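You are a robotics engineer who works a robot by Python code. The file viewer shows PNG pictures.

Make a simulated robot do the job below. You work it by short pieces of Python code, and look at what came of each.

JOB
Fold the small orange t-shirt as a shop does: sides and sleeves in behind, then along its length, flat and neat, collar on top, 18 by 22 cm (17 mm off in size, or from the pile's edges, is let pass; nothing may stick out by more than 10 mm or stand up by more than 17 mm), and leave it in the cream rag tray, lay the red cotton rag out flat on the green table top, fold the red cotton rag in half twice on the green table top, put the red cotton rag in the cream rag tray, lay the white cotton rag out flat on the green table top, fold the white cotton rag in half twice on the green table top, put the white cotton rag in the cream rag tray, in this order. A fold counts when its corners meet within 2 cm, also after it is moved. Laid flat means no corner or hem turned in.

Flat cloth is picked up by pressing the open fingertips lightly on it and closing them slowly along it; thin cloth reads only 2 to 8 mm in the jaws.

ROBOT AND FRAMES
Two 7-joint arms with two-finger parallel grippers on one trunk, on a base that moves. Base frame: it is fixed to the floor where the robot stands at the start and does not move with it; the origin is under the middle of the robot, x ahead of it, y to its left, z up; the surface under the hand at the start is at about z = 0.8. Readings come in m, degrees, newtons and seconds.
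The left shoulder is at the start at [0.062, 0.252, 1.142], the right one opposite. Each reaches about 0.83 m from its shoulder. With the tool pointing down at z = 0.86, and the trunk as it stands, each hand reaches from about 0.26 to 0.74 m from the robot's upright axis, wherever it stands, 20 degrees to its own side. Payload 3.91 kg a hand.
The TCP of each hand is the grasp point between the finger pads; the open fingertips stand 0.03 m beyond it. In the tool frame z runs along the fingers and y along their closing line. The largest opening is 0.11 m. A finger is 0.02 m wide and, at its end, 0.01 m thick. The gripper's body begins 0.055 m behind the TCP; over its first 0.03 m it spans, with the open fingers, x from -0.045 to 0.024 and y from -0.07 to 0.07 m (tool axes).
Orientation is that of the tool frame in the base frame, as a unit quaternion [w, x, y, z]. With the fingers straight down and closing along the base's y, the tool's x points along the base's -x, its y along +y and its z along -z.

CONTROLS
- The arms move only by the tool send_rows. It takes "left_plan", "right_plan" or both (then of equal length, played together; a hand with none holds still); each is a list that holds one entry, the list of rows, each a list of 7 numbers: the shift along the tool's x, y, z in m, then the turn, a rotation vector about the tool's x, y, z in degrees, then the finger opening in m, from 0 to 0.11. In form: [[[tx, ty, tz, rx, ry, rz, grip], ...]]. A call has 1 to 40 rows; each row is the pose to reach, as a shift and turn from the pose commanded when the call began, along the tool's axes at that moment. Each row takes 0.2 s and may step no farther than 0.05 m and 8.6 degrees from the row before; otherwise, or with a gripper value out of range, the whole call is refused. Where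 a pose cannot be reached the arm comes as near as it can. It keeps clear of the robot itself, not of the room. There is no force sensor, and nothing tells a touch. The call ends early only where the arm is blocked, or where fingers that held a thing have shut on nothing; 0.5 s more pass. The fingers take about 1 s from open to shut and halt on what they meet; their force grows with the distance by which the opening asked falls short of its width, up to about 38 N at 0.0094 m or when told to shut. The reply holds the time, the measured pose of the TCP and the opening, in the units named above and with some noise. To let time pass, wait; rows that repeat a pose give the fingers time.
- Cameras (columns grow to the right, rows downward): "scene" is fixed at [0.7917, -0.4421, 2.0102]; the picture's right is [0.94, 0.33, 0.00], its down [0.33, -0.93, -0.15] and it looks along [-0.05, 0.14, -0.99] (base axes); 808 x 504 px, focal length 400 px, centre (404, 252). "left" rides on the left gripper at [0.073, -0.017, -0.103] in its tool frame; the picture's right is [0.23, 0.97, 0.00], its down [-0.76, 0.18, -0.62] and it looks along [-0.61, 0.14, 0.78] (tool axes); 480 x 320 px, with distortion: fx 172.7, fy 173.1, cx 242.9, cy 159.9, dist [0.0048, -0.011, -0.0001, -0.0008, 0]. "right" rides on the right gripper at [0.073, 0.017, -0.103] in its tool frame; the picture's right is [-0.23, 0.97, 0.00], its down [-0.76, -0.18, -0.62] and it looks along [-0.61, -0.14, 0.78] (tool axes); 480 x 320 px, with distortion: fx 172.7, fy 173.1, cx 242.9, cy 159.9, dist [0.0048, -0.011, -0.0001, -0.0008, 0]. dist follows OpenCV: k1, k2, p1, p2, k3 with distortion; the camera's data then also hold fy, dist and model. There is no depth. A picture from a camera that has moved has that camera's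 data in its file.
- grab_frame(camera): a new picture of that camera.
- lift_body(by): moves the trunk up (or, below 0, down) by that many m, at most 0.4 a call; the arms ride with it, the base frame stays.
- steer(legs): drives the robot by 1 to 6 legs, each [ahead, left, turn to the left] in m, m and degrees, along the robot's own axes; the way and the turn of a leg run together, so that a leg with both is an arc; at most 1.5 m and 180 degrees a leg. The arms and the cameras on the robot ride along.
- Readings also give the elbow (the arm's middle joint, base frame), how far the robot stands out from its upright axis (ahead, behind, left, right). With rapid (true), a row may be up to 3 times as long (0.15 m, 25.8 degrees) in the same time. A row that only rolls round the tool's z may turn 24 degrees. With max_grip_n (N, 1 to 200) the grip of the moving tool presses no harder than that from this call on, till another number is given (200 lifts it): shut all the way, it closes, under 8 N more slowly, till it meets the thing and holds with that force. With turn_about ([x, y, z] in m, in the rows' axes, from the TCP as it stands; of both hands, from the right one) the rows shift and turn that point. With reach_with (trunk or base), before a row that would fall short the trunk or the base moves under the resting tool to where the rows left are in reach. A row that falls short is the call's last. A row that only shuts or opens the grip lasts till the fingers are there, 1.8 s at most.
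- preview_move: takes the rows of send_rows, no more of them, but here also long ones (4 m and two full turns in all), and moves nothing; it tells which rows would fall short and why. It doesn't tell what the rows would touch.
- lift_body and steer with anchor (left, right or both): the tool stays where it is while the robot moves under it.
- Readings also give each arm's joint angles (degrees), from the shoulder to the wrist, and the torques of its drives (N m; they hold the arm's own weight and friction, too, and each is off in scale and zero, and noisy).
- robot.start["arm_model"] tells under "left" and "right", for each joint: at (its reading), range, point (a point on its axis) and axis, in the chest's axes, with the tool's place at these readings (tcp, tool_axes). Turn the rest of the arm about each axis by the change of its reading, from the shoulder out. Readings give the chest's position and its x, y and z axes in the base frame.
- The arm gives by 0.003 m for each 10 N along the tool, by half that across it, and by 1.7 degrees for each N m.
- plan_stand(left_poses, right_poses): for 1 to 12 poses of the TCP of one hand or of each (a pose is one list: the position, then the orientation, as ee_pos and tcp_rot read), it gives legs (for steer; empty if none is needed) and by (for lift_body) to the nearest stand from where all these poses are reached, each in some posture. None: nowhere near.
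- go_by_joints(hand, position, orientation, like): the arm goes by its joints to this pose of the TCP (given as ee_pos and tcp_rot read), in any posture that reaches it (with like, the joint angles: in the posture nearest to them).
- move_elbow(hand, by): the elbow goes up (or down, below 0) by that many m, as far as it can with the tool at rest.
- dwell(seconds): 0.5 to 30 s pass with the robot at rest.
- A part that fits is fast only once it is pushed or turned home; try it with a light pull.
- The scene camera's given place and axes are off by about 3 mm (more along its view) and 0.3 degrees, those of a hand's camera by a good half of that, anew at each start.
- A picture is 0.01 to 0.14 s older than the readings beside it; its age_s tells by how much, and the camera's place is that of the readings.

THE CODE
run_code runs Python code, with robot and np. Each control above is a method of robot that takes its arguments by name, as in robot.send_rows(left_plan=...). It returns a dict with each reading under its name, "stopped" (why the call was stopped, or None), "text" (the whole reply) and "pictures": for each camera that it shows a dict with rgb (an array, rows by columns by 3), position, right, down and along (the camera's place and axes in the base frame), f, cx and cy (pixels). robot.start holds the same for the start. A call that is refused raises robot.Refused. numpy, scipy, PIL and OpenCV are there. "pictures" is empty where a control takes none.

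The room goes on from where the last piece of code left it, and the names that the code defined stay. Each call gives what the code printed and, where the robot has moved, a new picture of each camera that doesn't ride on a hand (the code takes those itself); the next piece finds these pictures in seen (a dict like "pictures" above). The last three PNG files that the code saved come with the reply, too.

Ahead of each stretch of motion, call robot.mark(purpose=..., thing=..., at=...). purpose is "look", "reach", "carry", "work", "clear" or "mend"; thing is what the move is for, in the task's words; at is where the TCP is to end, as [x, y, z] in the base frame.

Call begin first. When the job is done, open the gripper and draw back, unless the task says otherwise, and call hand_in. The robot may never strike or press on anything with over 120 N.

Request:
begin()

```text
The code runs in /workdir/runs/start0.
time: 0.0
left_ee_pos: [0.4931, 0.0692, 1.1283]
left_tcp_rot: [0.003, 0.004, 1.0, -0.003]
left_opening: 0.1099
left_joint angles: [138.1, 21.1, -89.3, 89.1, -69.8, 98.2, -110.8]
left_joint torques: [18.77, 1.51, 7.66, -2.08, 0.02, 0.0, -0.1]
left_elbow: [0.361, 0.344, 1.2621]
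right_ee_pos: [0.4308, -0.3184, 1.0483]
right_tcp_rot: [-0.001, -0.004, 1.0, 0.001]
right_opening: 0.1099
right_joint angles: [-8.7, 124.9, 38.9, 116.9, 114.9, -76.5, 44.9]
right_joint torques: [9.35, 8.28, 6.75, -3.11, 0.02, -0.01, -0.09]
right_elbow: [0.199, -0.5139, 1.2982]
trunk travel left (down, up): [-0.405, 0.109]
robot x, y, heading: [0.0014, 0.0007, 0.0]
stands out: [0.54, 0.29, 0.41, 0.6]
chest position: [0.0443, -0.0002, 1.1511]
chest axes: [[0.8967, 0.0, -0.4425], [0.0, 1.0, 0.0], [0.4425, 0.0, 0.8967]]
at 0 s; pictures: scene
```

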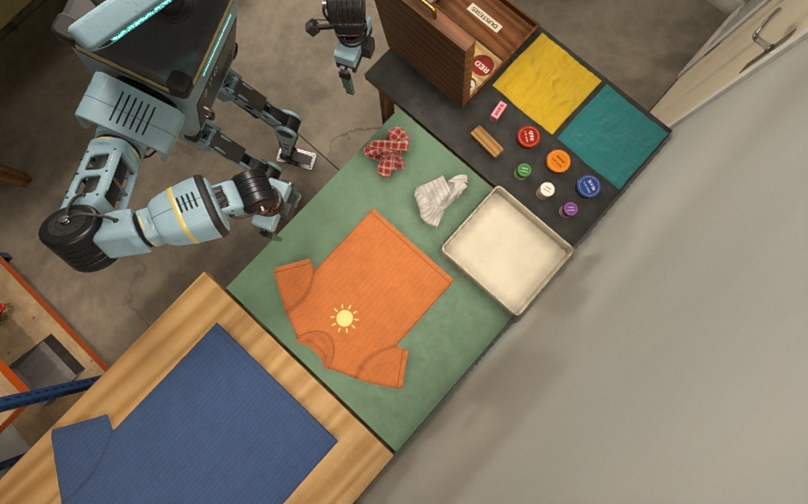

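```python
import numpy as np, cv2, json
from PIL import Image
s=robot.start
for k,v in s.items():
    if k not in('pictures','text'): print(k,v)
p=s['pictures']['scene']
print({k:v for k,v in p.items() if k!='rgb'})
im=Image.fromarray(p['rgb'])
im.crop((200,80,620,470)).resize((1260,1170),Image.LANCZOS).save('a.png')
for c in ['left','right']:
    r=robot.grab_frame(camera=c)
    q=r['pictures'][c]
    print({k:v for k,v in q.items() if k!='rgb'})
    Image.fromarray(q['rgb']).resize((960,640),Image.LANCZOS).save(c+'.png')
```

```text
stopped None
time 0.0
left_ee_pos [0.4931, 0.0692, 1.1283]
left_tcp_rot [0.003, 0.004, 1.0, -0.003]
left_opening 0.1099
left_joint angles [138.1, 21.1, -89.3, 89.1, -69.8, 98.2, -110.8]
left_joint torques [18.77, 1.51, 7.66, -2.08, 0.02, 0.0, -0.1]
left_elbow [0.361, 0.344, 1.2621]
right_ee_pos [0.4308, -0.3184, 1.0483]
right_tcp_rot [-0.001, -0.004, 1.0, 0.001]
right_opening 0.1099
right_joint angles [-8.7, 124.9, 38.9, 116.9, 114.9, -76.5, 44.9]
right_joint torques [9.35, 8.28, 6.75, -3.11, 0.02, -0.01, -0.09]
right_elbow [0.199, -0.5139, 1.2982]
trunk travel left (down, up) [-0.405, 0.109]
robot x, y, heading [0.0014, 0.0007, 0.0]
stands out [0.54, 0.29, 0.41, 0.6]
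chest position [0.0443, -0.0002, 1.1511]
chest axes [[0.8967, 0.0, -0.4425], [0.0, 1.0, 0.0], [0.4425, 0.0, 0.8967]]
arm_model {'left': {'at': [138.07, 21.08, -89.33, 89.05, -69.78, 98.22, -110.78], 'range': [[-66.0, 170.0], [-23.0, 147.0], [-147.0, 147.0], [2.0, 144.0], [-164.0, 164.0], [-115.0, 115.0], [-172.0, 172.0]], 'point': [[0.02, 0.182, 0.0], [0.02, 0.252, 0.0], [0.0823, 0.2879, 0.0693], [0.2345, 0.3437, 0.2393], [0.2768, 0.2639, 0.2882], [0.3274, 0.0702, 0.3481], [0.352, 0.0699, 0.2989]], 'axis': [[0.0, -1.0, 0.0], [-0.744, 0.0, 0.6682], [-0.6235, -0.3597, -0.6942], [0.7467, -0.0109, -0.6651], [-0.242, 0.9269, -0.2868], [0.8395, 0.3483, 0.4171], [-0.447, 0.0059, 0.8945]], 'slides': [False, False, False, False, False, False, False], 'tcp': [0.4123, 0.0691, 0.1781], 'tool_axes': [[-0.8945, 0.007, -0.447], [0.0089, 1.0, -0.0022], [0.447, -0.0059, -0.8945]]}, 'right': {'at': [-8.65, 124.9, 38.87, 116.92, 114.9, -76.51, 44.86], 'range': [[-66.0, 170.0], [-23.0, 147.0], [-147.0, 147.0], [2.0, 144.0], [-164.0, 164.0], [-115.0, 115.0], [-172.0, 172.0]], 'point': [[0.02, -0.182, 0.0], [0.02, -0.252, 0.0], [0.0286, -0.3339, 0.0565], [0.0741, -0.5142, 0.2], [0.1583, -0.4633, 0.2296], [0.3079, -0.3188, 0.2491], [0.3322, -0.3187, 0.1997]], 'axis': [[0.0, -1.0, 0.0], [-0.9886, 0.0, 0.1504], [0.0861, -0.8202, 0.5656], [-0.5244, 0.4454, 0.7257], [0.7163, 0.6915, 0.0932], [0.6383, -0.7034, 0.3127], [0.4411, 0.0013, -0.8974]], 'slides': [False, False, False, False, False, False, False], 'tcp': [0.3917, -0.3186, 0.0786], 'tool_axes': [[-0.8974, -0.0077, -0.4411], [-0.0075, 1.0, -0.0022], [0.4411, 0.0013, -0.8974]]}}
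{'position': array([ 0.7917, -0.4421,  2.0102]), 'right': array([0.9434, 0.3318, 0.    ]), 'down': array([ 0.3282, -0.9332, -0.1464]), 'along': array([-0.0486,  0.1381, -0.9892]), 'f': 400.5, 'cx': 404.0, 'cy': 252.0, 'age_s': 0.029}
{'position': array([0.4193, 0.0533, 1.2313]), 'right': array([-0.2203,  0.9754, -0.0076]), 'down': array([0.7605, 0.1766, 0.6248]), 'along': array([ 0.6108,  0.1319, -0.7806]), 'f': 172.7, 'cx': 242.9, 'cy': 159.9, 'fy': 173.1, 'dist': array([ 0.0048, -0.011 , -0.0001, -0.0008,  0.    ]), 'model': 'radial', 'age_s': 0.021}
{'position': array([ 0.3589, -0.3025,  1.1512]), 'right': array([ 2.197e-01,  9.756e-01, -1.000e-04]), 'down': array([ 0.7645, -0.172 ,  0.6212]), 'along': array([ 0.6059, -0.1365, -0.7837]), 'f': 172.7, 'cx': 242.9, 'cy': 159.9, 'fy': 173.1, 'dist': array([ 0.0048, -0.011 , -0.0001, -0.0008,  0.    ]), 'model': 'radial', 'age_s': 0.022}
at 0 s; pictures: a.png, left.png, right.png
```

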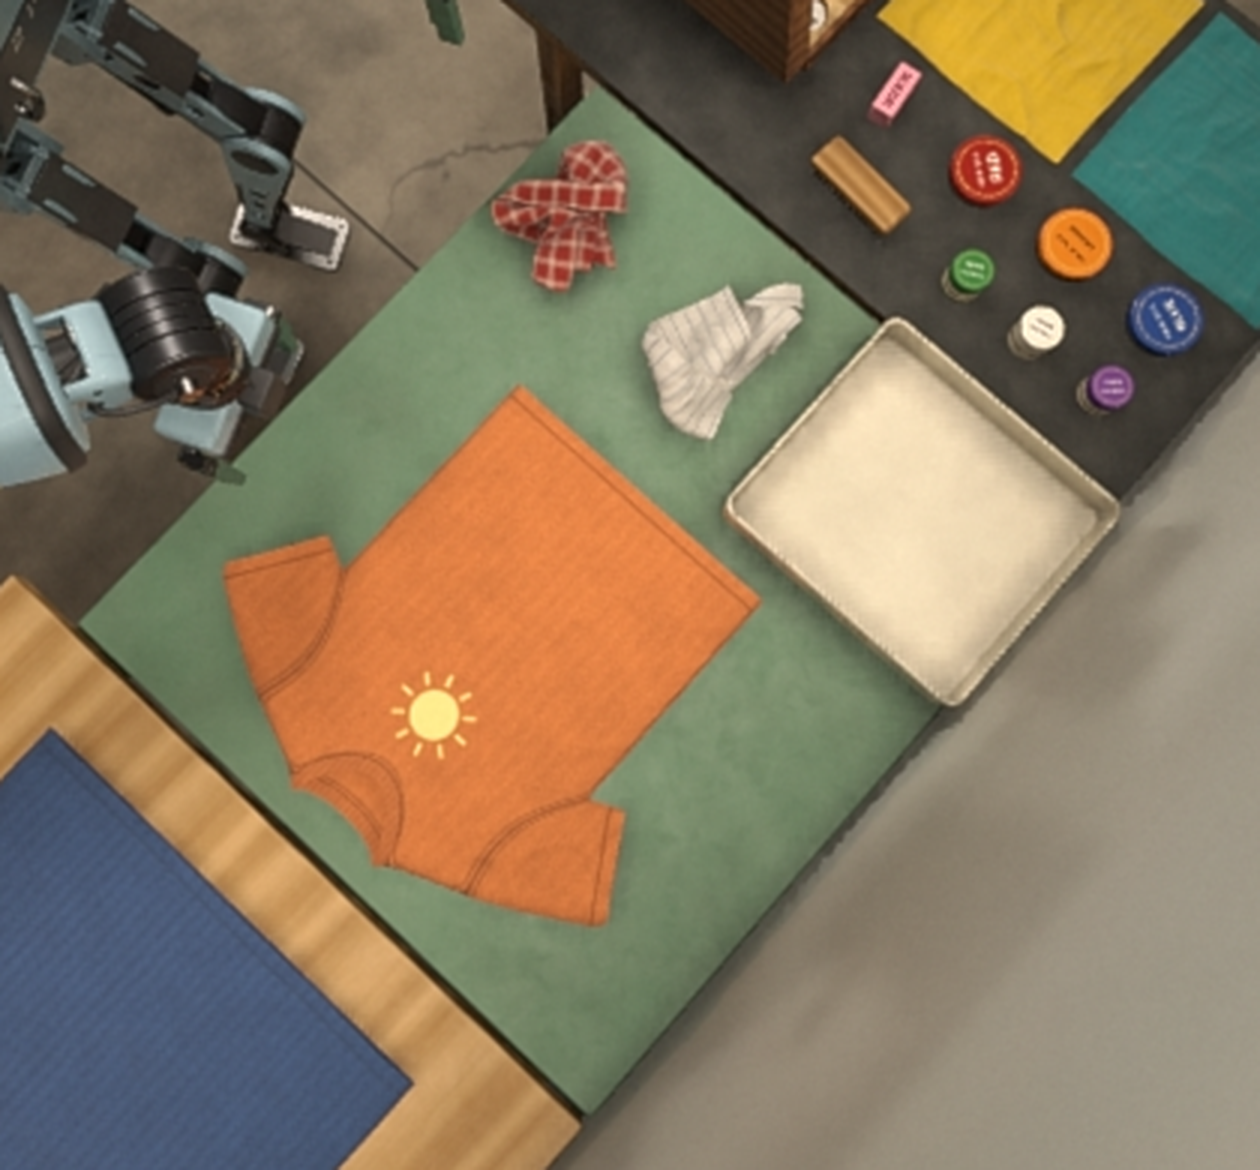

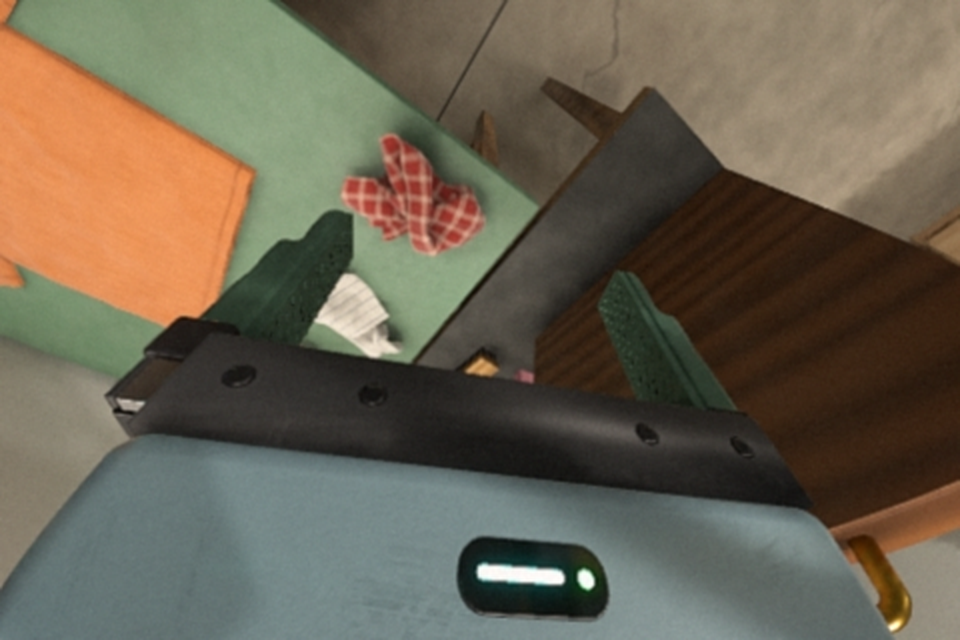

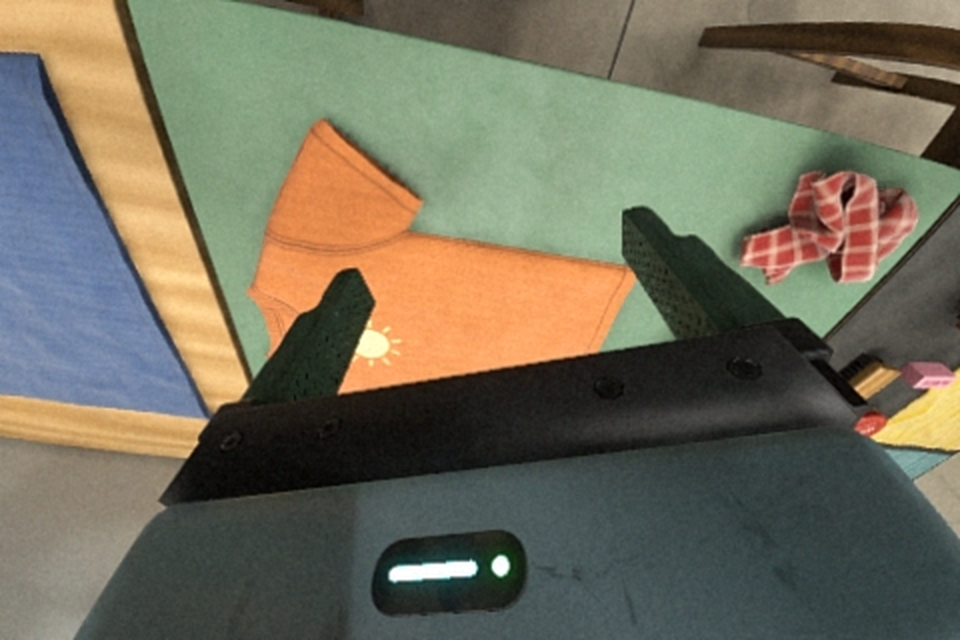

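```python
from scipy.spatial.transform import Rotation as Rot
def ray(c,u,v):
    fx=c['f']; fy=c.get('fy',fx)
    if 'dist' in c:
        K=np.array([[fx,0,c['cx']],[0,fy,c['cy']],[0,0,1.]])
        x,y=cv2.undistortPoints(np.array([[[u,v]]],float),K,np.array(c['dist'],float))[0,0]
    else: x,y=(u-c['cx'])/fx,(v-c['cy'])/fy
    d=x*np.array(c['right'])+y*np.array(c['down'])+np.array(c['along'])
    return np.array(c['position']),d/np.linalg.norm(d)
def onz(c,u,v,z):
    o,d=ray(c,u,v); return o+d*(z-o[2])/d[2]
def proj(c,P):
    P=np.asarray(P,float); d=P-np.array(c['position'])
    zc=d@np.array(c['along']); x=d@np.array(c['right'])/zc; y=d@np.array(c['down'])/zc
    if 'dist' in c:
        k1,k2,p1,p2,k3=c['dist']; r2=x*x+y*y; g=1+k1*r2+k2*r2*r2+k3*r2**3
        x,y=x*g+2*p1*x*y+p2*(r2+2*x*x), y*g+p1*(r2+2*y*y)+2*p2*x*y
        bad=(r2>4)|(zc<=0); x=np.where(bad,-99,x)
    return np.stack([c['cx']+c['f']*x,c['cy']+c.get('fy',c['f'])*y],-1)
def tri(obs):
    A=np.zeros((3,3));b=np.zeros(3);R=[ray(*o) for o in obs]
    for o,d in R:
        M=np.eye(3)-np.outer(d,d);A+=M;b+=M@o
    P=np.linalg.solve(A,b)
    return P,[round(float(np.linalg.norm(np.cross(P-o,d))),4) for o,d in R]
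S0=robot.start['pictures']['scene']
L0=robot.grab_frame(camera='left')['pictures']['left']; R0=robot.grab_frame(camera='right')['pictures']['right']
def sc(x,y): return (S0,200+(x+.5)/3-.5,80+(y+.5)/3-.5)
def hc(c,x,y): return (c,(x+.5)/2-.5,(y+.5)/2-.5)
print(tri([sc(520,386),hc(L0,254,170),hc(R0,634,268)]))
print(tri([sc(224,564),hc(R0,323,119)]))
print(tri([sc(329,536),hc(R0,423,204)]))
print(tri([sc(434,715),hc(R0,372,343)]))
print(tri([sc(603,87),hc(L0,540,208)]))
print(tri([sc(51,729),hc(R0,40,55)]))
```

```text
(array([ 0.59231001, -0.18244495,  0.80928994]), [0.0069, 0.0056, 0.0048])
(array([ 0.37760276, -0.45042587,  0.80723773]), [0.0019, 0.0019])
(array([ 0.46722152, -0.38966782,  0.80681654]), [0.0024, 0.0024])
(array([ 0.63063344, -0.5203212 ,  0.80564731]), [0.001, 0.001])
(array([0.56565427, 0.15670398, 0.8037373 ]), [0.0056, 0.0056])
(array([ 0.27659888, -0.65843628,  0.8052681 ]), [0.0022, 0.0022])
at 0 s; pictures: none, as the robot has not moved
```

```python
ZT=0.802
for n,(x,y) in dict(nearL=(603,87),nearR=(78,623),farR=(589,1115),farmid=(942,708),hemN=(520,386),hemF=(760,602),slN1=(224,564),slN2=(329,536),apN=(344,571),apF=(589,794),slF2=(625,810),slF1=(604,926),colN=(292,780),colF=(380,865),tr1=(727,510),tr2=(892,315),tr3=(1121,510),tr4=(952,710)).items():
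    print(n,onz(*sc(x,y),ZT).round(4))
```

```text
nearL [0.5674 0.1632 0.802 ]
nearR [ 0.2616 -0.553   0.802 ]
farR [ 0.9008 -0.8209  0.802 ]
farmid [ 1.1042 -0.3459  0.802 ]
hemN [ 0.5963 -0.1762  0.802 ]
hemF [ 0.9005 -0.3059  0.802 ]
slN1 [ 0.3774 -0.4492  0.802 ]
slN2 [ 0.4671 -0.3874  0.802 ]
apN [ 0.4944 -0.4156  0.802 ]
apF [ 0.8014 -0.5409  0.802 ]
slF2 [ 0.8399 -0.5437  0.802 ]
slF1 [ 0.8569 -0.6538  0.802 ]
colN [ 0.521  -0.6253  0.802 ]
colF [ 0.6318 -0.6723  0.802 ]
tr1 [ 0.8394 -0.2281  0.802 ]
tr2 [0.9361 0.0239 0.802 ]
tr3 [ 1.2176 -0.0951  0.802 ]
tr4 [ 1.1142 -0.3445  0.802 ]
at 0 s; pictures: none, as the robot has not moved
```

```python
TH=np.radians(-23.1)
RT=np.array([[np.cos(TH),-np.sin(TH),0],[np.sin(TH),np.cos(TH),0],[0,0,1.]])
def W(p): return np.asarray(p,float)@RT.T
def Tb(p): return np.asarray(p,float)@RT
def grab(cam,n=6):
    fr=[robot.grab_frame(camera=cam)['pictures'][cam] for _ in range(n)]
    c=dict(fr[-1]); c['rgb']=np.mean([f['rgb'].astype(np.float32) for f in fr],0).round().astype(np.uint8)
    for k in('position','right','down','along'): c[k]=np.mean([f[k] for f in fr],0)
    return c
def topmap(c,a0,a1,b0,b1,z=0.803,res=0.001,grid=0.05,fn=None,marks=()):
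    A=np.arange(a1,a0,-res);B=np.arange(b1,b0,-res)
    aa,bb=np.meshgrid(A,B,indexing='ij')
    uv=proj(c,W(np.stack([aa,bb,np.full_like(aa,z)],-1))).astype(np.float32)
    m=cv2.remap(c['rgb'],uv[...,0],uv[...,1],cv2.INTER_CUBIC)
    raw=m.copy()
    if grid:
        o=m.copy()
        for a in np.arange(np.ceil(a0/grid)*grid,a1,grid):
            y=int(round((a1-a)/res)); cv2.line(o,(0,y),(m.shape[1],y),(255,255,255),1); cv2.putText(m,'%.2f'%a,(2,y-2),0,0.4,(0,0,0),2);cv2.putText(m,'%.2f'%a,(2,y-2),0,0.4,(255,255,0),1)
        for b in np.arange(np.ceil(b0/grid)*grid,b1,grid):
            x=int(round((b1-b)/res)); cv2.line(o,(x,0),(x,m.shape[0]),(255,255,255),1); cv2.putText(m,'%.2f'%b,(x+2,12),0,0.4,(0,0,0),2);cv2.putText(m,'%.2f'%b,(x+2,12),0,0.4,(255,255,0),1)
        m=cv2.addWeighted(m,0.8,o,0.2,0)
    for p in marks: cv2.circle(m,(int(round((b1-p[1])/res)),int(round((a1-p[0])/res))),4,(0,0,255),1)
    if fn: Image.fromarray(m).save(fn)
    return raw
S0=grab('scene',10)
topmap(S0,0.40,1.20,-0.45,0.55,res=0.0008,fn='a.png')
Image.fromarray(S0['rgb']).crop((0,0,600,300)).resize((1500,750),Image.LANCZOS).save('b.png')
R0=grab('right',10);L0=grab('left',10)
topmap(R0,0.42,0.9,-0.42,0.4,res=0.0007,fn='c.png')
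```

```text
at 0 s; pictures: a.png, b.png, c.png
```

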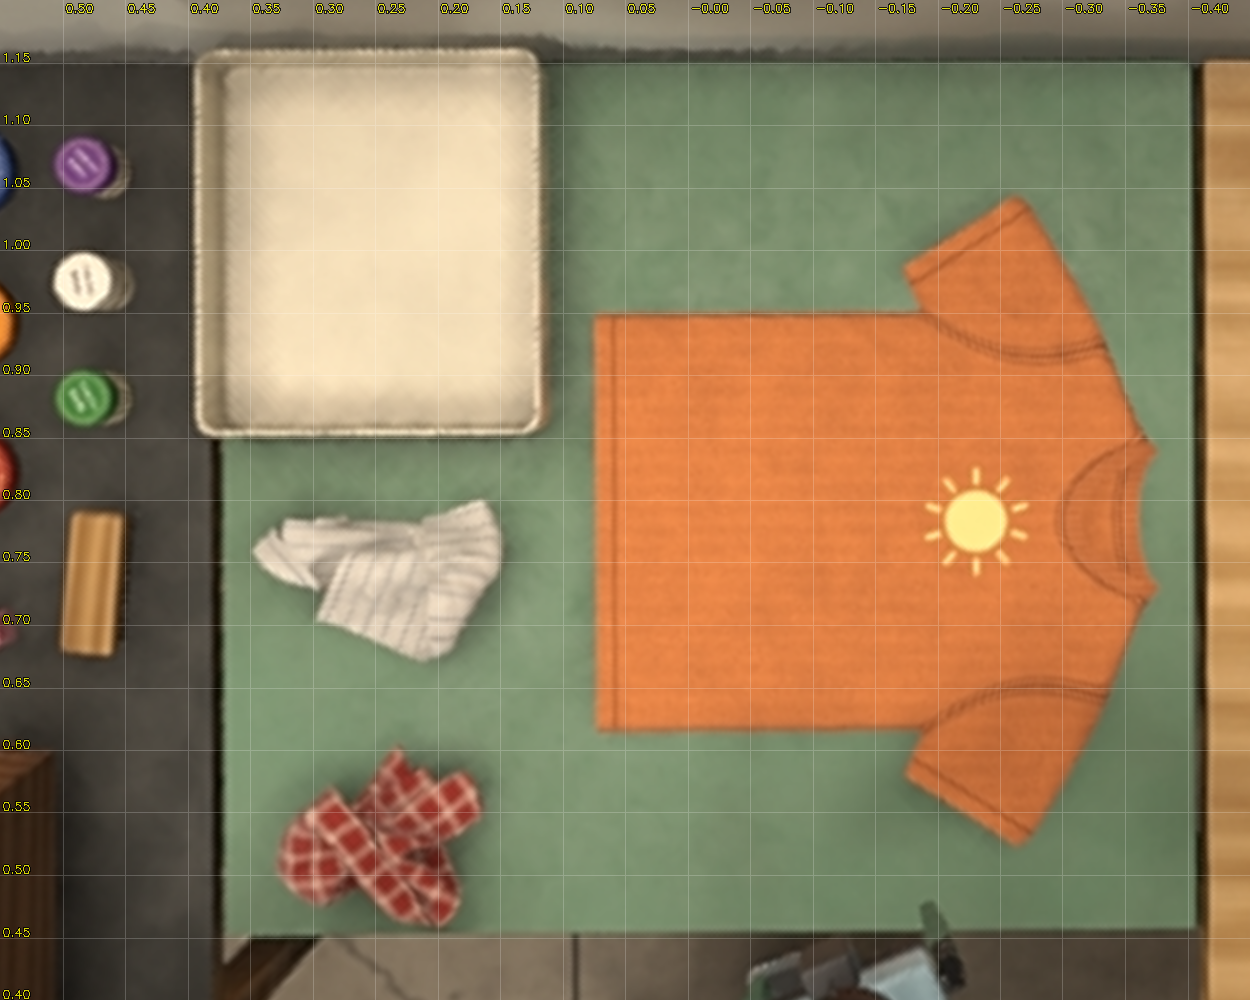

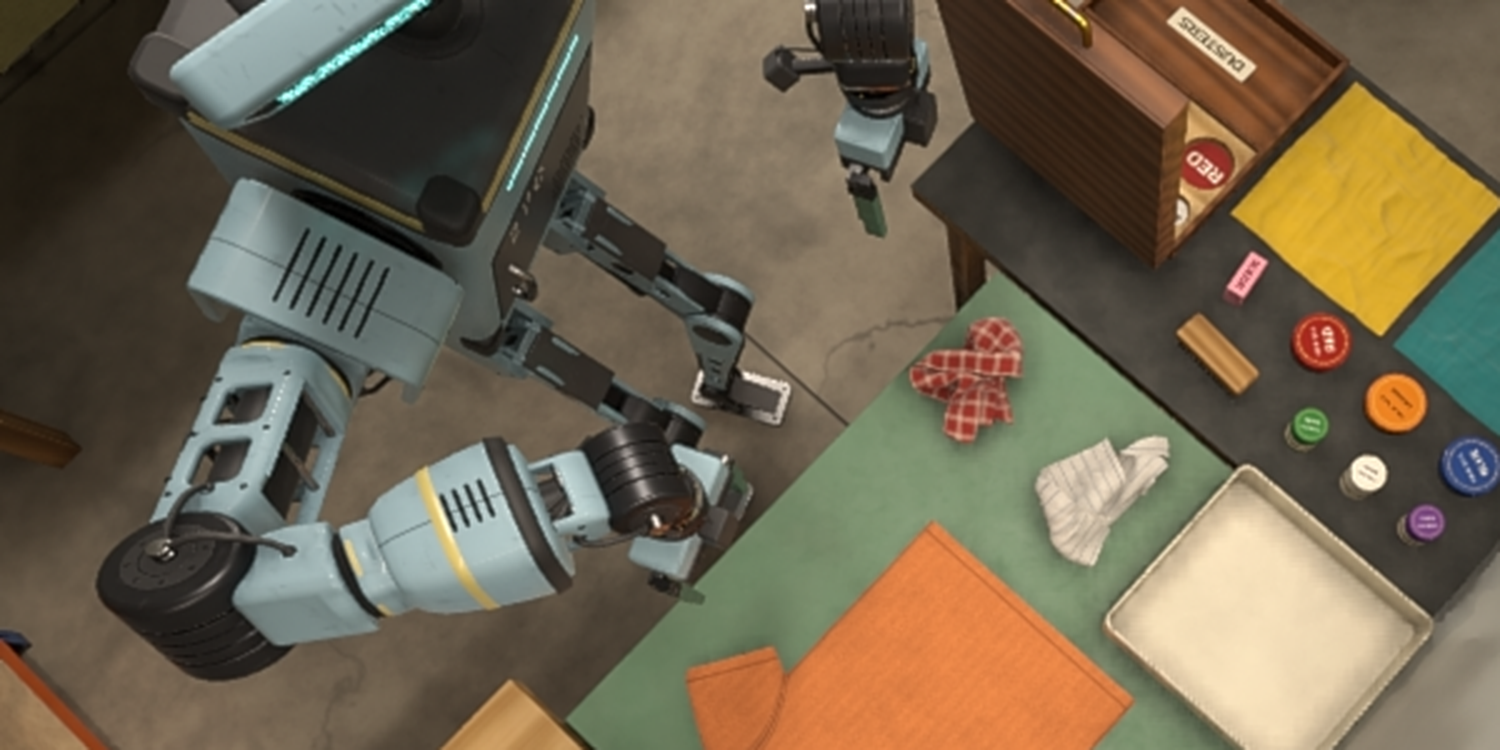

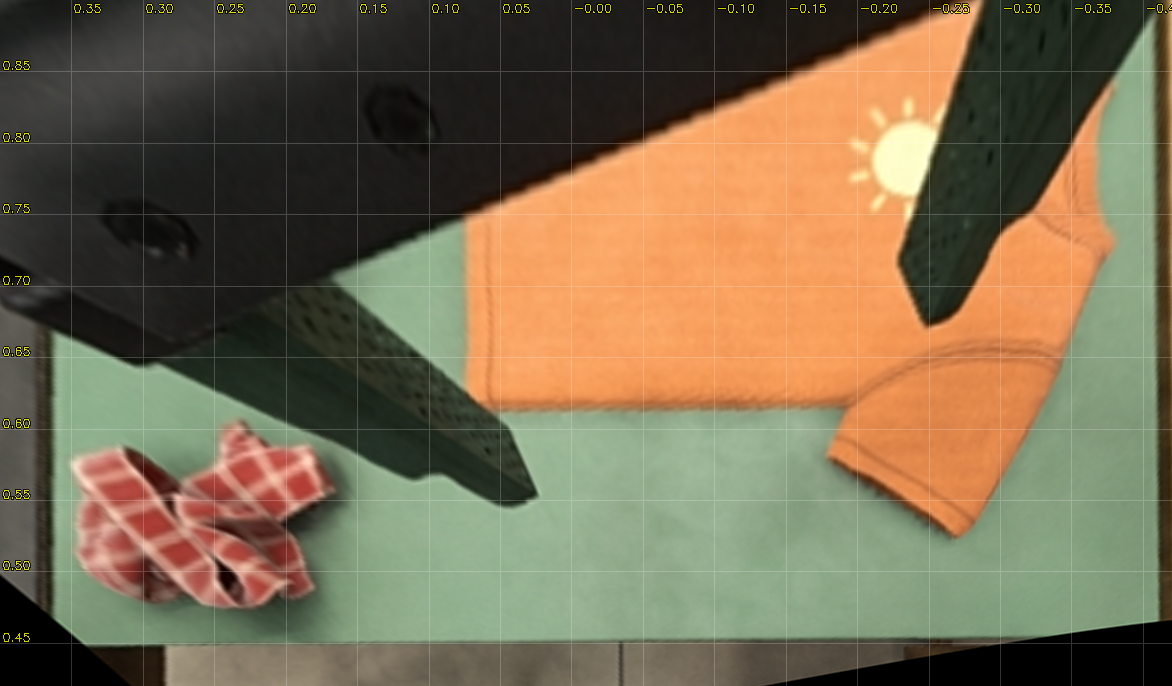

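```python
def zoom(c,x0,y0,x1,y1,k,fn,gain=1):
    im=Image.fromarray(np.clip(c['rgb'].astype(float)*gain,0,255).astype(np.uint8)).crop((x0,y0,x1,y1)).resize(((x1-x0)*k,(y1-y0)*k),Image.BICUBIC); im.save(fn)
R0=grab('right',30);L0=grab('left',30);S0=grab('scene',30)
zoom(R0,110,50,240,190,8,'a.png')
zoom(L0,60,50,250,190,6,'b.png')
zoom(S0,270,280,420,400,8,'c.png')
```

```text
at 0 s; pictures: a.png, b.png, c.png
```

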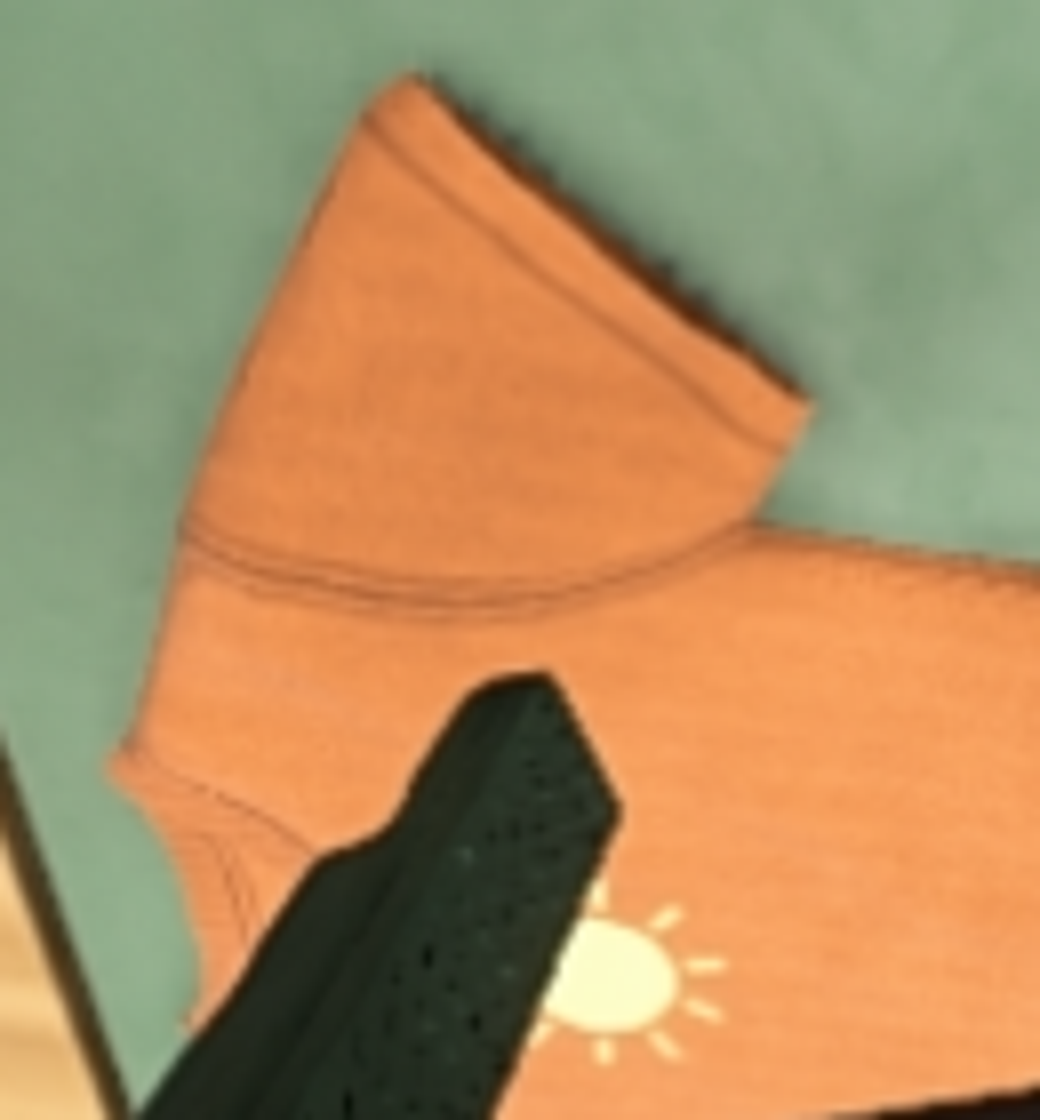

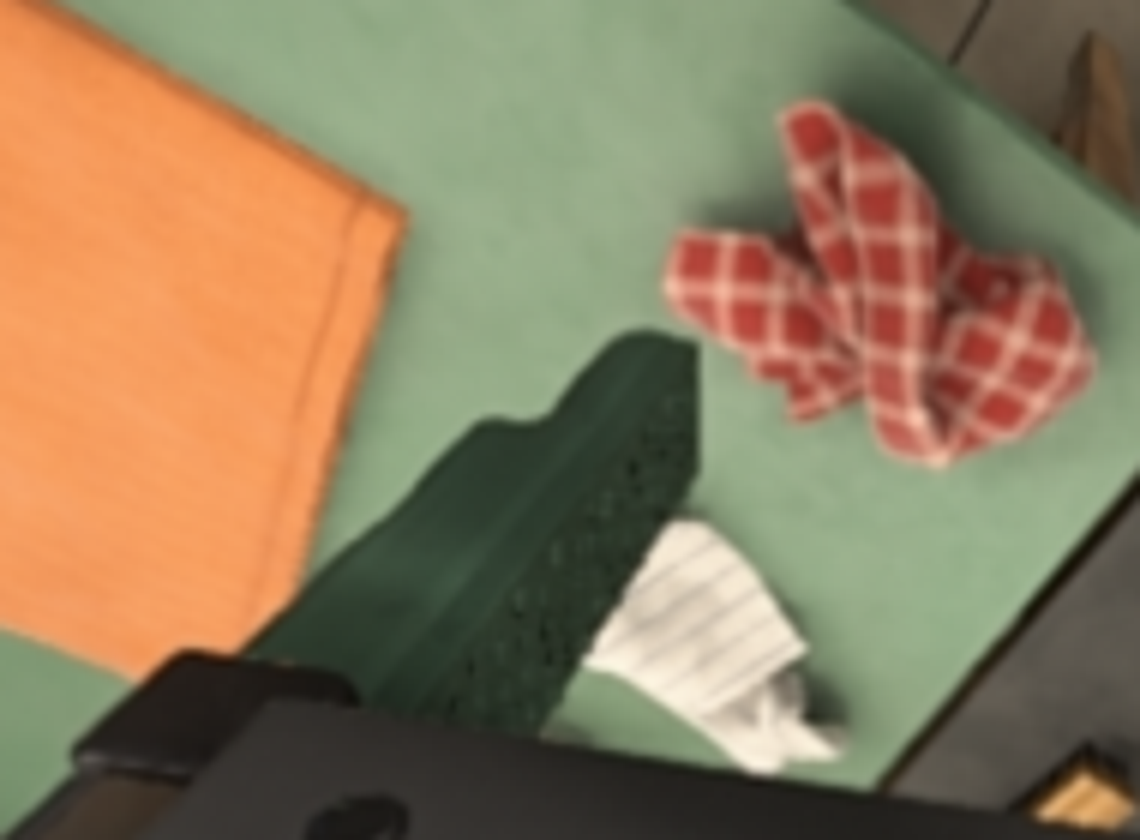

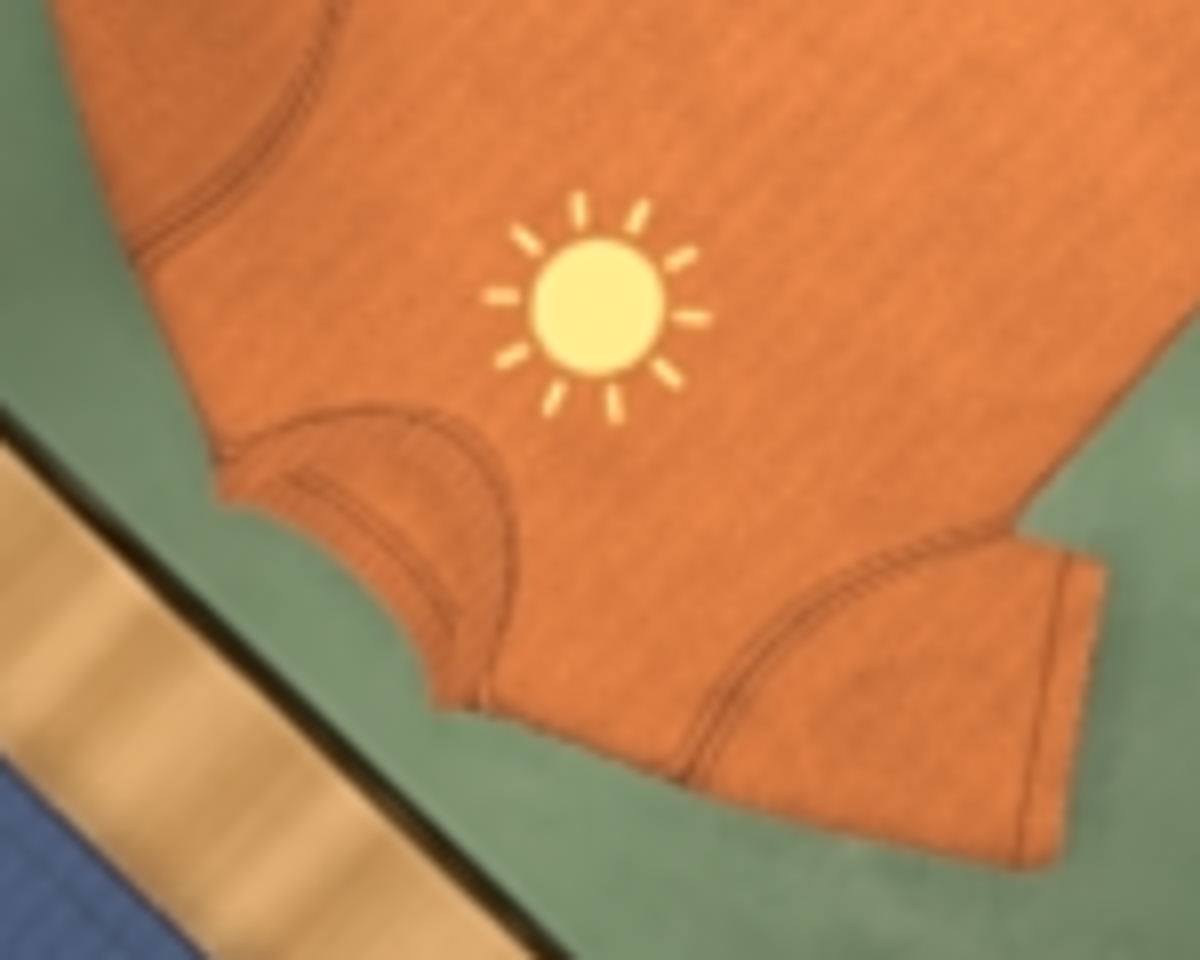

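```python
def b2(x,y): return (S0,(x+.5)/2.5-.5,(y+.5)/2.5-.5)
def ony(o,y):
    p,d=ray(*o); return p+d*(y-p[1])/d[1]
for n,q in dict(f1=(693,400),f2=(790,385),f3=(780,425),f4=(700,367),rf=(752,490)).items(): print(n,onz(*b2(*q),0.01).round(3))
print('knee',[ony(b2(750,305),y).round(3) for y in(0.08,0.1,0.12,0.14)])
print('rknee',[ony(b2(697,425),y).round(3) for y in(-0.08,-0.1,-0.12,-0.14)])
print('hipL',[ony(b2(585,190),y).round(3) for y in(0.08,0.1,0.12,0.14)])
print('hipR',[ony(b2(530,320),y).round(3) for y in(-0.08,-0.1,-0.12,-0.14)])
print('chest',[ony(b2(*q),0).round(3) for q in[(545,220),(560,110),(590,120)]])
# box
base=onz(*b2(1155,268),0.80);print('box base',Tb(base).round(3))
o,d=ray(*b2(1167,127))
for z in(1.0,1.05,1.1,1.15): print(Tb(o+d*(z-o[2])/d[2]).round(3))
print('box near',Tb(onz(*b2(975,120),0.80)).round(3), 'black corner',Tb(onz(*b2(912,190),0.80)).round(3))
print('wood corner',Tb(onz(*b2(512,680),0.80)).round(3))
r=robot.grab_frame(camera='scene');print(r.keys());print(r['text'])
import inspect
print([m for m in dir(robot) if not m.startswith('_')])
```

```text
f1 [-0.095  0.077  0.01 ]
f2 [0.084 0.175 0.01 ]
f3 [0.096 0.086 0.01 ]
f4 [-0.109  0.149  0.01 ]
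rf [ 0.093 -0.063  0.01 ]
knee [array([0.202, 0.08 , 0.627]), array([0.18 , 0.1  , 0.574]), array([0.157, 0.12 , 0.521]), array([0.135, 0.14 , 0.468])]
rknee [array([ 0.132, -0.08 ,  0.473]), array([ 0.168, -0.1  ,  0.558]), array([ 0.205, -0.12 ,  0.643]), array([ 0.241, -0.14 ,  0.728])]
hipL [array([0.031, 0.08 , 0.826]), array([0.002, 0.1  , 0.781]), array([-0.027,  0.12 ,  0.736]), array([-0.056,  0.14 ,  0.69 ])]
hipR [array([-0.022, -0.08 ,  0.737]), array([ 0.023, -0.1  ,  0.807]), array([ 0.068, -0.12 ,  0.878]), array([ 0.113, -0.14 ,  0.948])]
chest [array([0.041, 0.   , 0.89 ]), array([0.191, 0.   , 1.159]), array([0.221, 0.   , 1.158])]
box base [0.598 0.511 0.8  ]
[0.549 0.544 1.   ]
[0.566 0.513 1.05 ]
[0.584 0.481 1.1  ]
[0.601 0.449 1.15 ]
box near [0.285 0.507 0.8  ] black corner [0.292 0.378 0.8  ]
wood corner [ 0.375 -0.417  0.8  ]
dict_keys(['stopped', 'text', 'taken', 'pictures'])
taken
['Refused', 'start']
at 0 s; pictures: none, as the robot has not moved
```

```python
from scipy.optimize import least_squares
AM=robot.start['arm_model']
def fk(h,q,full=False):
    m=AM[h]; R=np.eye(3); t=np.zeros(3); pts=[]
    for i in range(7):
        ax=np.array(m['axis'][i]);ax/=np.linalg.norm(ax);p=np.array(m['point'][i])
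        pts.append(R@p+t)
        Ri=Rot.from_rotvec(ax*np.radians(q[i]-m['at'][i])).as_matrix()
        t=t+R@(p-Ri@p); R=R@Ri
    P=R@np.array(m['tcp'])+t; Ro=R@np.array(m['tool_axes']).T
    return (P,Ro,np.array(pts)) if full else (P,Ro)
def ori(psi=0,tilt=0,tdir=0):
    R0_=np.array([[-1,0,0],[0,1,0],[0,0,-1.]])
    R=Rot.from_euler('z',psi,degrees=True).as_matrix()@R0_
    t=np.radians(tdir); ax=np.array([np.sin(t),-np.cos(t),0])
    return Rot.from_rotvec(ax*np.radians(tilt)).as_matrix()@R
CH0=np.array(robot.start['chest axes']).T; CP0=np.array(robot.start['chest position'])
def chest_at(a,b,hd=0):
    Rz=Rot.from_euler('z',hd,degrees=True).as_matrix()
    return np.array([a,b,0])+Rz@CP0, Rz@CH0
def ik(h,P,R,ch,q0,w=0.002,qref=None):
    cp,cR=ch; Pc=cR.T@(np.array(P)-cp); Rc=cR.T@R
    rg=np.array(AM[h]['range']); qref=np.array(q0 if qref is None else qref,float)
    def f(q):
        p,r=fk(h,q)
        return np.r_[(p-Pc)*10,Rot.from_matrix(r@Rc.T).as_rotvec()*2,w*np.radians(q-qref)*10]
    s=least_squares(f,np.clip(q0,rg[:,0]+1.01,rg[:,1]-1.01),bounds=(rg[:,0]+1,rg[:,1]-1),x_scale=50)
    p,r,pts=fk(h,s.x,True)
    return s.x,np.linalg.norm(p-Pc),np.degrees(np.linalg.norm(Rot.from_matrix(r@Rc.T).as_rotvec())),pts@cR.T+cp
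np.set_printoptions(suppress=True,precision=4,linewidth=160)
print(ori(0,30,0)[:,2])
for h in('left','right'):
    p,r,pts=fk(h,[0]*7,True);print(h,p,'\n',r,'\n',pts)
ch=chest_at(0.24,-0.14)
rng=np.random.default_rng(0)
for h,P,psis in(('left',[0.874,0.06,0.83],(-90,90)),('right',[0.874,-0.335,0.83],(90,-90)),('left',[0.53,0.06,0.83],(-90,90)),('right',[0.53,-0.335,0.83],(90,-90))):
    for psi in psis:
        print(h,P,psi)
        q,e,er,pts=ik(h,P,ori(psi),ch,AM[h]['at']);print('  cur',q.round(),round(e,4),round(er,1),pts[3].round(2))
        for ref in([30,60,0,70,0,0,0],):
            for s5 in(90,-90):
                q0=np.array(ref,float);q0[4]=s5;q0[5]=-s5*0.7
                q,e,er,pts=ik(h,P,ori(psi),ch,q0);print('  alt',q.round(),round(e,4),round(er,1),pts[3].round(2))
```

```text
[ 0.5    0.    -0.866]
left [ 0.02    0.252  -0.8301] 
 [[-1.      0.0001 -0.    ]
 [ 0.0001  1.     -0.0003]
 [ 0.0001 -0.0003 -1.    ]] 
 [[ 0.02    0.182   0.    ]
 [ 0.02    0.252   0.    ]
 [ 0.02    0.252  -0.0999]
 [ 0.05    0.252  -0.3328]
 [ 0.02    0.2521 -0.4311]
 [ 0.02    0.252  -0.64  ]
 [ 0.0201  0.252  -0.695 ]]
right [ 0.0201 -0.252  -0.83  ] 
 [[-1.      0.0001  0.0001]
 [ 0.0001  1.     -0.    ]
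 [-0.      0.     -0.9999]] 
 [[ 0.02   -0.182   0.    ]
 [ 0.02   -0.252   0.    ]
 [ 0.02   -0.252  -0.0999]
 [ 0.05   -0.252  -0.3328]
 [ 0.0201 -0.252  -0.4311]
 [ 0.0201 -0.2519 -0.64  ]
 [ 0.0202 -0.2519 -0.6951]]
left [0.874, 0.06, 0.83] -90
  cur [ 134.   19. -146.   93. -109.   34. -171.] 0.0391 27.4 [0.62 0.2  1.21]
  alt [ 88.  18. -54.  59.  53. -96. -60.] 0.0 0.0 [0.6  0.19 1.  ]
  alt [  80.    9.  -30.   59. -150.  105.  110.] 0.0 0.0 [0.58 0.15 0.97]
left [0.874, 0.06, 0.83] 90
  cur [ 111.   22. -105.   59.  -85.   73.  -54.] 0.0 0.0 [0.62 0.21 1.11]
  alt [  80.    9.  -30.   59.   30. -105.  110.] 0.0 0.0 [0.58 0.15 0.97]
  alt [  88.   18.  -54.   59. -127.   96.  -60.] 0.0 0.0 [0.6  0.19 1.  ]
right [0.874, -0.335, 0.83] 90
  cur [-65. 146.  72.  78.  92. -63. -46.] 0.036 8.7 [ 0.59 -0.55  1.13]
  alt [ 88.  18. -54.  59.  53. -96. -60.] 0.0 0.0 [ 0.6  -0.47  1.  ]
  alt [  80.    9.  -30.   59. -150.  105.  111.] 0.0 0.0 [ 0.58 -0.43  0.97]
right [0.874, -0.335, 0.83] -90
  cur [-65. 146.  72.  78.  92. -63. 134.] 0.0361 8.7 [ 0.59 -0.55  1.13]
  alt [  80.    9.  -30.   59.   30. -105.  111.] 0.0 0.0 [ 0.58 -0.43  0.97]
  alt [  88.   17.  -54.   59. -127.   96.  -60.] 0.0 0.0 [ 0.6  -0.47  1.  ]
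left [0.53, 0.06, 0.83] -90
  cur [ 122.   47. -127.  143. -115.   67. -171.] 0.0 0.0 [0.55 0.34 1.15]
  alt [  51.   45.  -49.  142.   52. -112.  -17.] 0.0 0.0 [0.42 0.33 0.92]
  alt [  48.   44.  -46.  143. -129.  114.  161.] 0.0001 0.0 [0.42 0.33 0.91]
left [0.53, 0.06, 0.83] 90
  cur [  97.   54.  -99.  143. -117.   84.    1.] 0.0 0.0 [0.51 0.36 1.06]
  alt [  48.   44.  -46.  142.   51. -114.  161.] 0.0001 0.0 [0.42 0.33 0.91]
  alt [  51.   45.  -49.  143. -128.  112.  -17.] 0.0 0.0 [0.42 0.33 0.92]
right [0.53, -0.335, 0.83] 90
  cur [-44. 144.  38. 142.  66. -53.  17.] 0.0 0.0 [ 0.58 -0.57  1.21]
  alt [  51.   44.  -50.  142.   52. -112.  -16.] 0.0 0.0 [ 0.43 -0.61  0.92]
  alt [  49.   43.  -48.  142. -129.  114.  163.] 0.0001 0.0 [ 0.42 -0.6   0.91]
right [0.53, -0.335, 0.83] -90
  cur [-65. 125.  63. 139.  73. -69. 171.] 0.0166 7.7 [ 0.52 -0.65  1.12]
  alt [  49.   43.  -48.  142.   51. -114.  163.] 0.0001 0.0 [ 0.42 -0.6   0.91]
  alt [  51.   44.  -50.  142. -128.  112.  -16.] 0.0 0.0 [ 0.43 -0.61  0.92]
at 0 s; pictures: none, as the robot has not moved
```

```python
ST={'r':robot.start}
def q2R(q): return Rot.from_quat([q[1],q[2],q[3],q[0]]).as_matrix()
def R2q(R): x,y,z,w=Rot.from_matrix(R).as_quat(); return [float(w),float(x),float(y),float(z)]
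def meas(h,r=None):
    r=r or ST['r']; return Tb(r[h+'_ee_pos']), RT.T@q2R(r[h+'_tcp_rot'])
def basepose():
    x,y,hd=ST['r']['robot x, y, heading']; p=Tb([x,y,0]); return p[0],p[1],hd-np.degrees(TH)
def leg_to(a,b,hd=0):
    a0,b0,h0=basepose(); th=np.radians(hd-h0)
    d=Rot.from_euler('z',-h0,degrees=True).apply([a-a0,b-b0,0])[:2]
    if abs(th)>1e-4:
        V=np.array([[np.sin(th),-(1-np.cos(th))],[1-np.cos(th),np.sin(th)]])/th; d=np.linalg.solve(V,d)
    return [float(d[0]),float(d[1]),float(np.degrees(th))]
def mark(p,t,at): robot.mark(purpose=p,thing=t,at=[float(x) for x in W(at)])
def show(r=None):
    r=r or ST['r']
    print('t',r['time'],'stopped',r['stopped'],'base',np.round(basepose(),3),'chest',Tb(r['chest position']).round(3))
    for h in('left','right'):
        p,R=meas(h,r); print(' ',h,p.round(4),'z',R[:,2].round(2),'x',R[:,0].round(2),'open',r[h+'_opening'],'q',r[h+'_joint angles'],'elb',Tb(r[h+'_elbow']).round(2))
leg=leg_to(0.205,-0.137,0);print(leg)
mark('reach','small orange t-shirt',[0.874,-0.335,0.90])
ST['r']=robot.steer(legs=[leg]);print(ST['r']['text']);show()
```

```text
[0.17335851291254506, -0.1774369546637806, -23.1]
time: 2.5
left_ee_pos: [0.6157, -0.3326, 1.1283]
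left_tcp_rot: [0.002, 0.201, 0.98, -0.003]
left_opening: 0.1099
left_joint angles: [138.1, 21.1, -89.3, 89.1, -69.8, 98.2, -110.8]
left_joint torques: [18.89, 1.62, 7.45, -2.31, 0.0, 0.07, -0.09]
left_elbow: [0.6, -0.028, 1.2619]
right_ee_pos: [0.4077, -0.6657, 1.048]
right_tcp_rot: [-0.001, 0.194, 0.981, 0.001]
right_opening: 0.1099
right_joint angles: [-8.7, 124.9, 38.9, 116.9, 114.9, -76.5, 44.9]
right_joint torques: [9.72, 8.71, 6.6, -3.05, 0.04, -0.05, -0.12]
right_elbow: [0.1189, -0.7559, 1.298]
trunk travel left (down, up): [-0.405, 0.109]
robot x, y, heading: [0.136, -0.2029, -22.8]
stands out: [0.54, 0.29, 0.4, 0.6]
chest position: [0.1754, -0.2225, 1.1512]
chest axes: [[0.8266, -0.3475, -0.4427], [0.3877, 0.9218, 0.0004], [0.4079, -0.1719, 0.8967]]
t 2.5 stopped None base [ 0.205 -0.133  0.3  ] chest [ 0.249 -0.136  1.151]
  left [ 0.6968 -0.0644  1.1283] z [ 0.01 -0.01 -1.  ] x [-1.    0.   -0.01] open 0.1099 q [138.1, 21.1, -89.3, 89.1, -69.8, 98.2, -110.8] elb [0.56 0.21 1.26]
  right [ 0.6362 -0.4524  1.048 ] z [-0.  0. -1.] x [-1.   -0.01  0.  ] open 0.1099 q [-8.7, 124.9, 38.9, 116.9, 114.9, -76.5, 44.9] elb [ 0.41 -0.65  1.3 ]
at 3 s; pictures: scene
```

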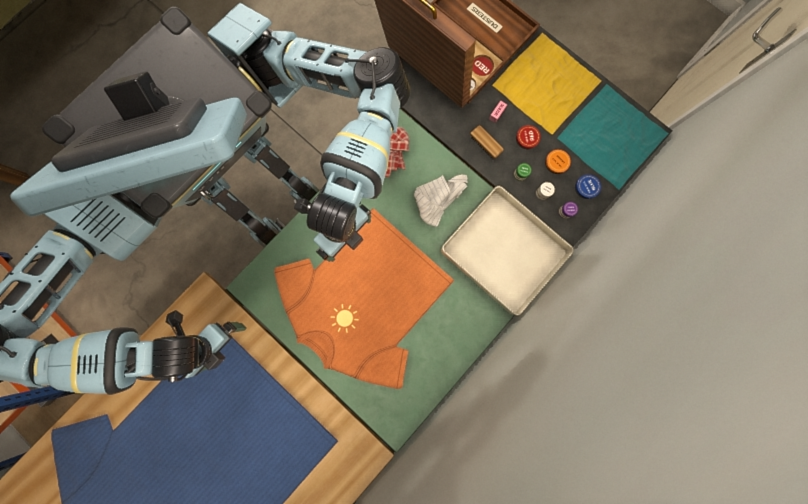

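```python
L1=grab('left',12);R1=grab('right',12);S1=grab('scene',12)
zoom(L1,0,0,480,240,3,'a.png');zoom(R1,0,0,480,240,3,'b.png')
def omask(m):
    m=m.astype(float); return ((m[...,0]-m[...,1])/(m[...,0]+m[...,1]+1))
def outline(c,z=0.804,a0=0.44,a1=1.15,b0=-0.40,b1=0.37,thr=0.09,eps=3):
    m=topmap(c,a0,a1,b0,b1,z=z,res=0.001,grid=0)
    k=(omask(m)>thr).astype(np.uint8)
    cs,_=cv2.findContours(k,cv2.RETR_EXTERNAL,cv2.CHAIN_APPROX_NONE)
    cn=max(cs,key=cv2.contourArea); ap=cv2.approxPolyDP(cn,eps,True)[:,0]
    return np.c_[a1-ap[:,1]*0.001,b1-ap[:,0]*0.001]
print(outline(S0))
ch=chest_at(0.205,-0.133,0.3)
for h,P,psi in(('left',[0.874,0.06,0.83],-90),('right',[0.874,-0.335,0.83],90),('left',[0.874,0.06,0.89],-90),('left',[0.53,0.06,0.83],-90)):
    q,e,er,pts=ik(h,P,ori(psi),ch,[95,20,-70,50,70,-80,-60]);print(h,q.round(),round(e,4),round(er,1),pts[3].round(2))
for tl in(0,20,35,50):
  for a in (0.8,0.87,0.93):
    q,e,er,pts=ik('left',[a,0.06,1.21],ori(-90,tl,0),ch,[95,20,-70,50,70,-80,-60]);print(tl,a,q.round(),round(e,4),round(er,1),pts[3].round(2))
```

```text
[[ 1.04  -0.269]
 [ 1.043 -0.259]
 [ 0.989 -0.174]
 [ 0.98  -0.173]
 [ 0.957 -0.184]
 [ 0.951 -0.181]
 [ 0.947  0.074]
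 [ 0.616  0.071]
 [ 0.616 -0.181]
 [ 0.611 -0.185]
 [ 0.586 -0.174]
 [ 0.576 -0.177]
 [ 0.525 -0.259]
 [ 0.531 -0.274]
 [ 0.609 -0.321]
 [ 0.708 -0.361]
 [ 0.728 -0.375]
 [ 0.77  -0.361]
 [ 0.811 -0.362]
 [ 0.841 -0.374]
 [ 0.865 -0.358]
 [ 0.963 -0.317]]
left [ 99.  12. -73.  39.  69. -86. -65.] 0.0 0.0 [0.59 0.16 1.05]
right [ 99.  15. -72.  42.  69. -86. -65.] 0.0 0.0 [ 0.59 -0.44  1.05]
left [104.  15. -72.  45.  71. -92. -62.] 0.0 0.0 [0.59 0.18 1.08]
left [ 79.  51. -76. 136.  62. -95.  -9.] 0.0 0.0 [0.45 0.36 1.  ]
0 0.8 [ 139.   20.  -83.   55.  100. -114.  -52.] 0.0 0.0 [0.56 0.21 1.27]
0 0.87 [ 138.   -1.  -69.   11.   73. -113.  -79.] 0.0093 2.4 [0.57 0.09 1.27]
0 0.93 [ 136.   -0.  -69.   11.   72. -103.  -79.] 0.0389 10.4 [0.57 0.09 1.27]
20 0.8 [ 127.   27.  -62.   79.   76. -112.  -43.] 0.0 0.0 [0.57 0.25 1.21]
20 0.87 [ 130.   18.  -65.   55.   72. -105.  -57.] 0.0 0.0 [0.58 0.2  1.23]
20 0.93 [137.  -1. -69.  11.  70. -93. -79.] 0.004 1.1 [0.57 0.09 1.27]
35 0.8 [ 123.   32.  -59.   93.   67. -104.  -39.] 0.0 0.0 [0.56 0.28 1.19]
35 0.87 [125.  26. -63.  74.  64. -97. -49.] 0.0 0.0 [0.57 0.24 1.2 ]
35 0.93 [128.  17. -67.  52.  63. -89. -59.] 0.0 0.0 [0.58 0.19 1.22]
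50 0.8 [118.  36. -57. 105.  54. -98. -35.] 0.0 0.0 [0.55 0.3  1.16]
50 0.87 [119.  31. -61.  89.  51. -89. -43.] 0.0 0.0 [0.56 0.27 1.17]
50 0.93 [122.  25. -64.  71.  52. -81. -50.] 0.0 0.0 [0.58 0.24 1.19]
at 3 s; pictures: a.png, b.png
```

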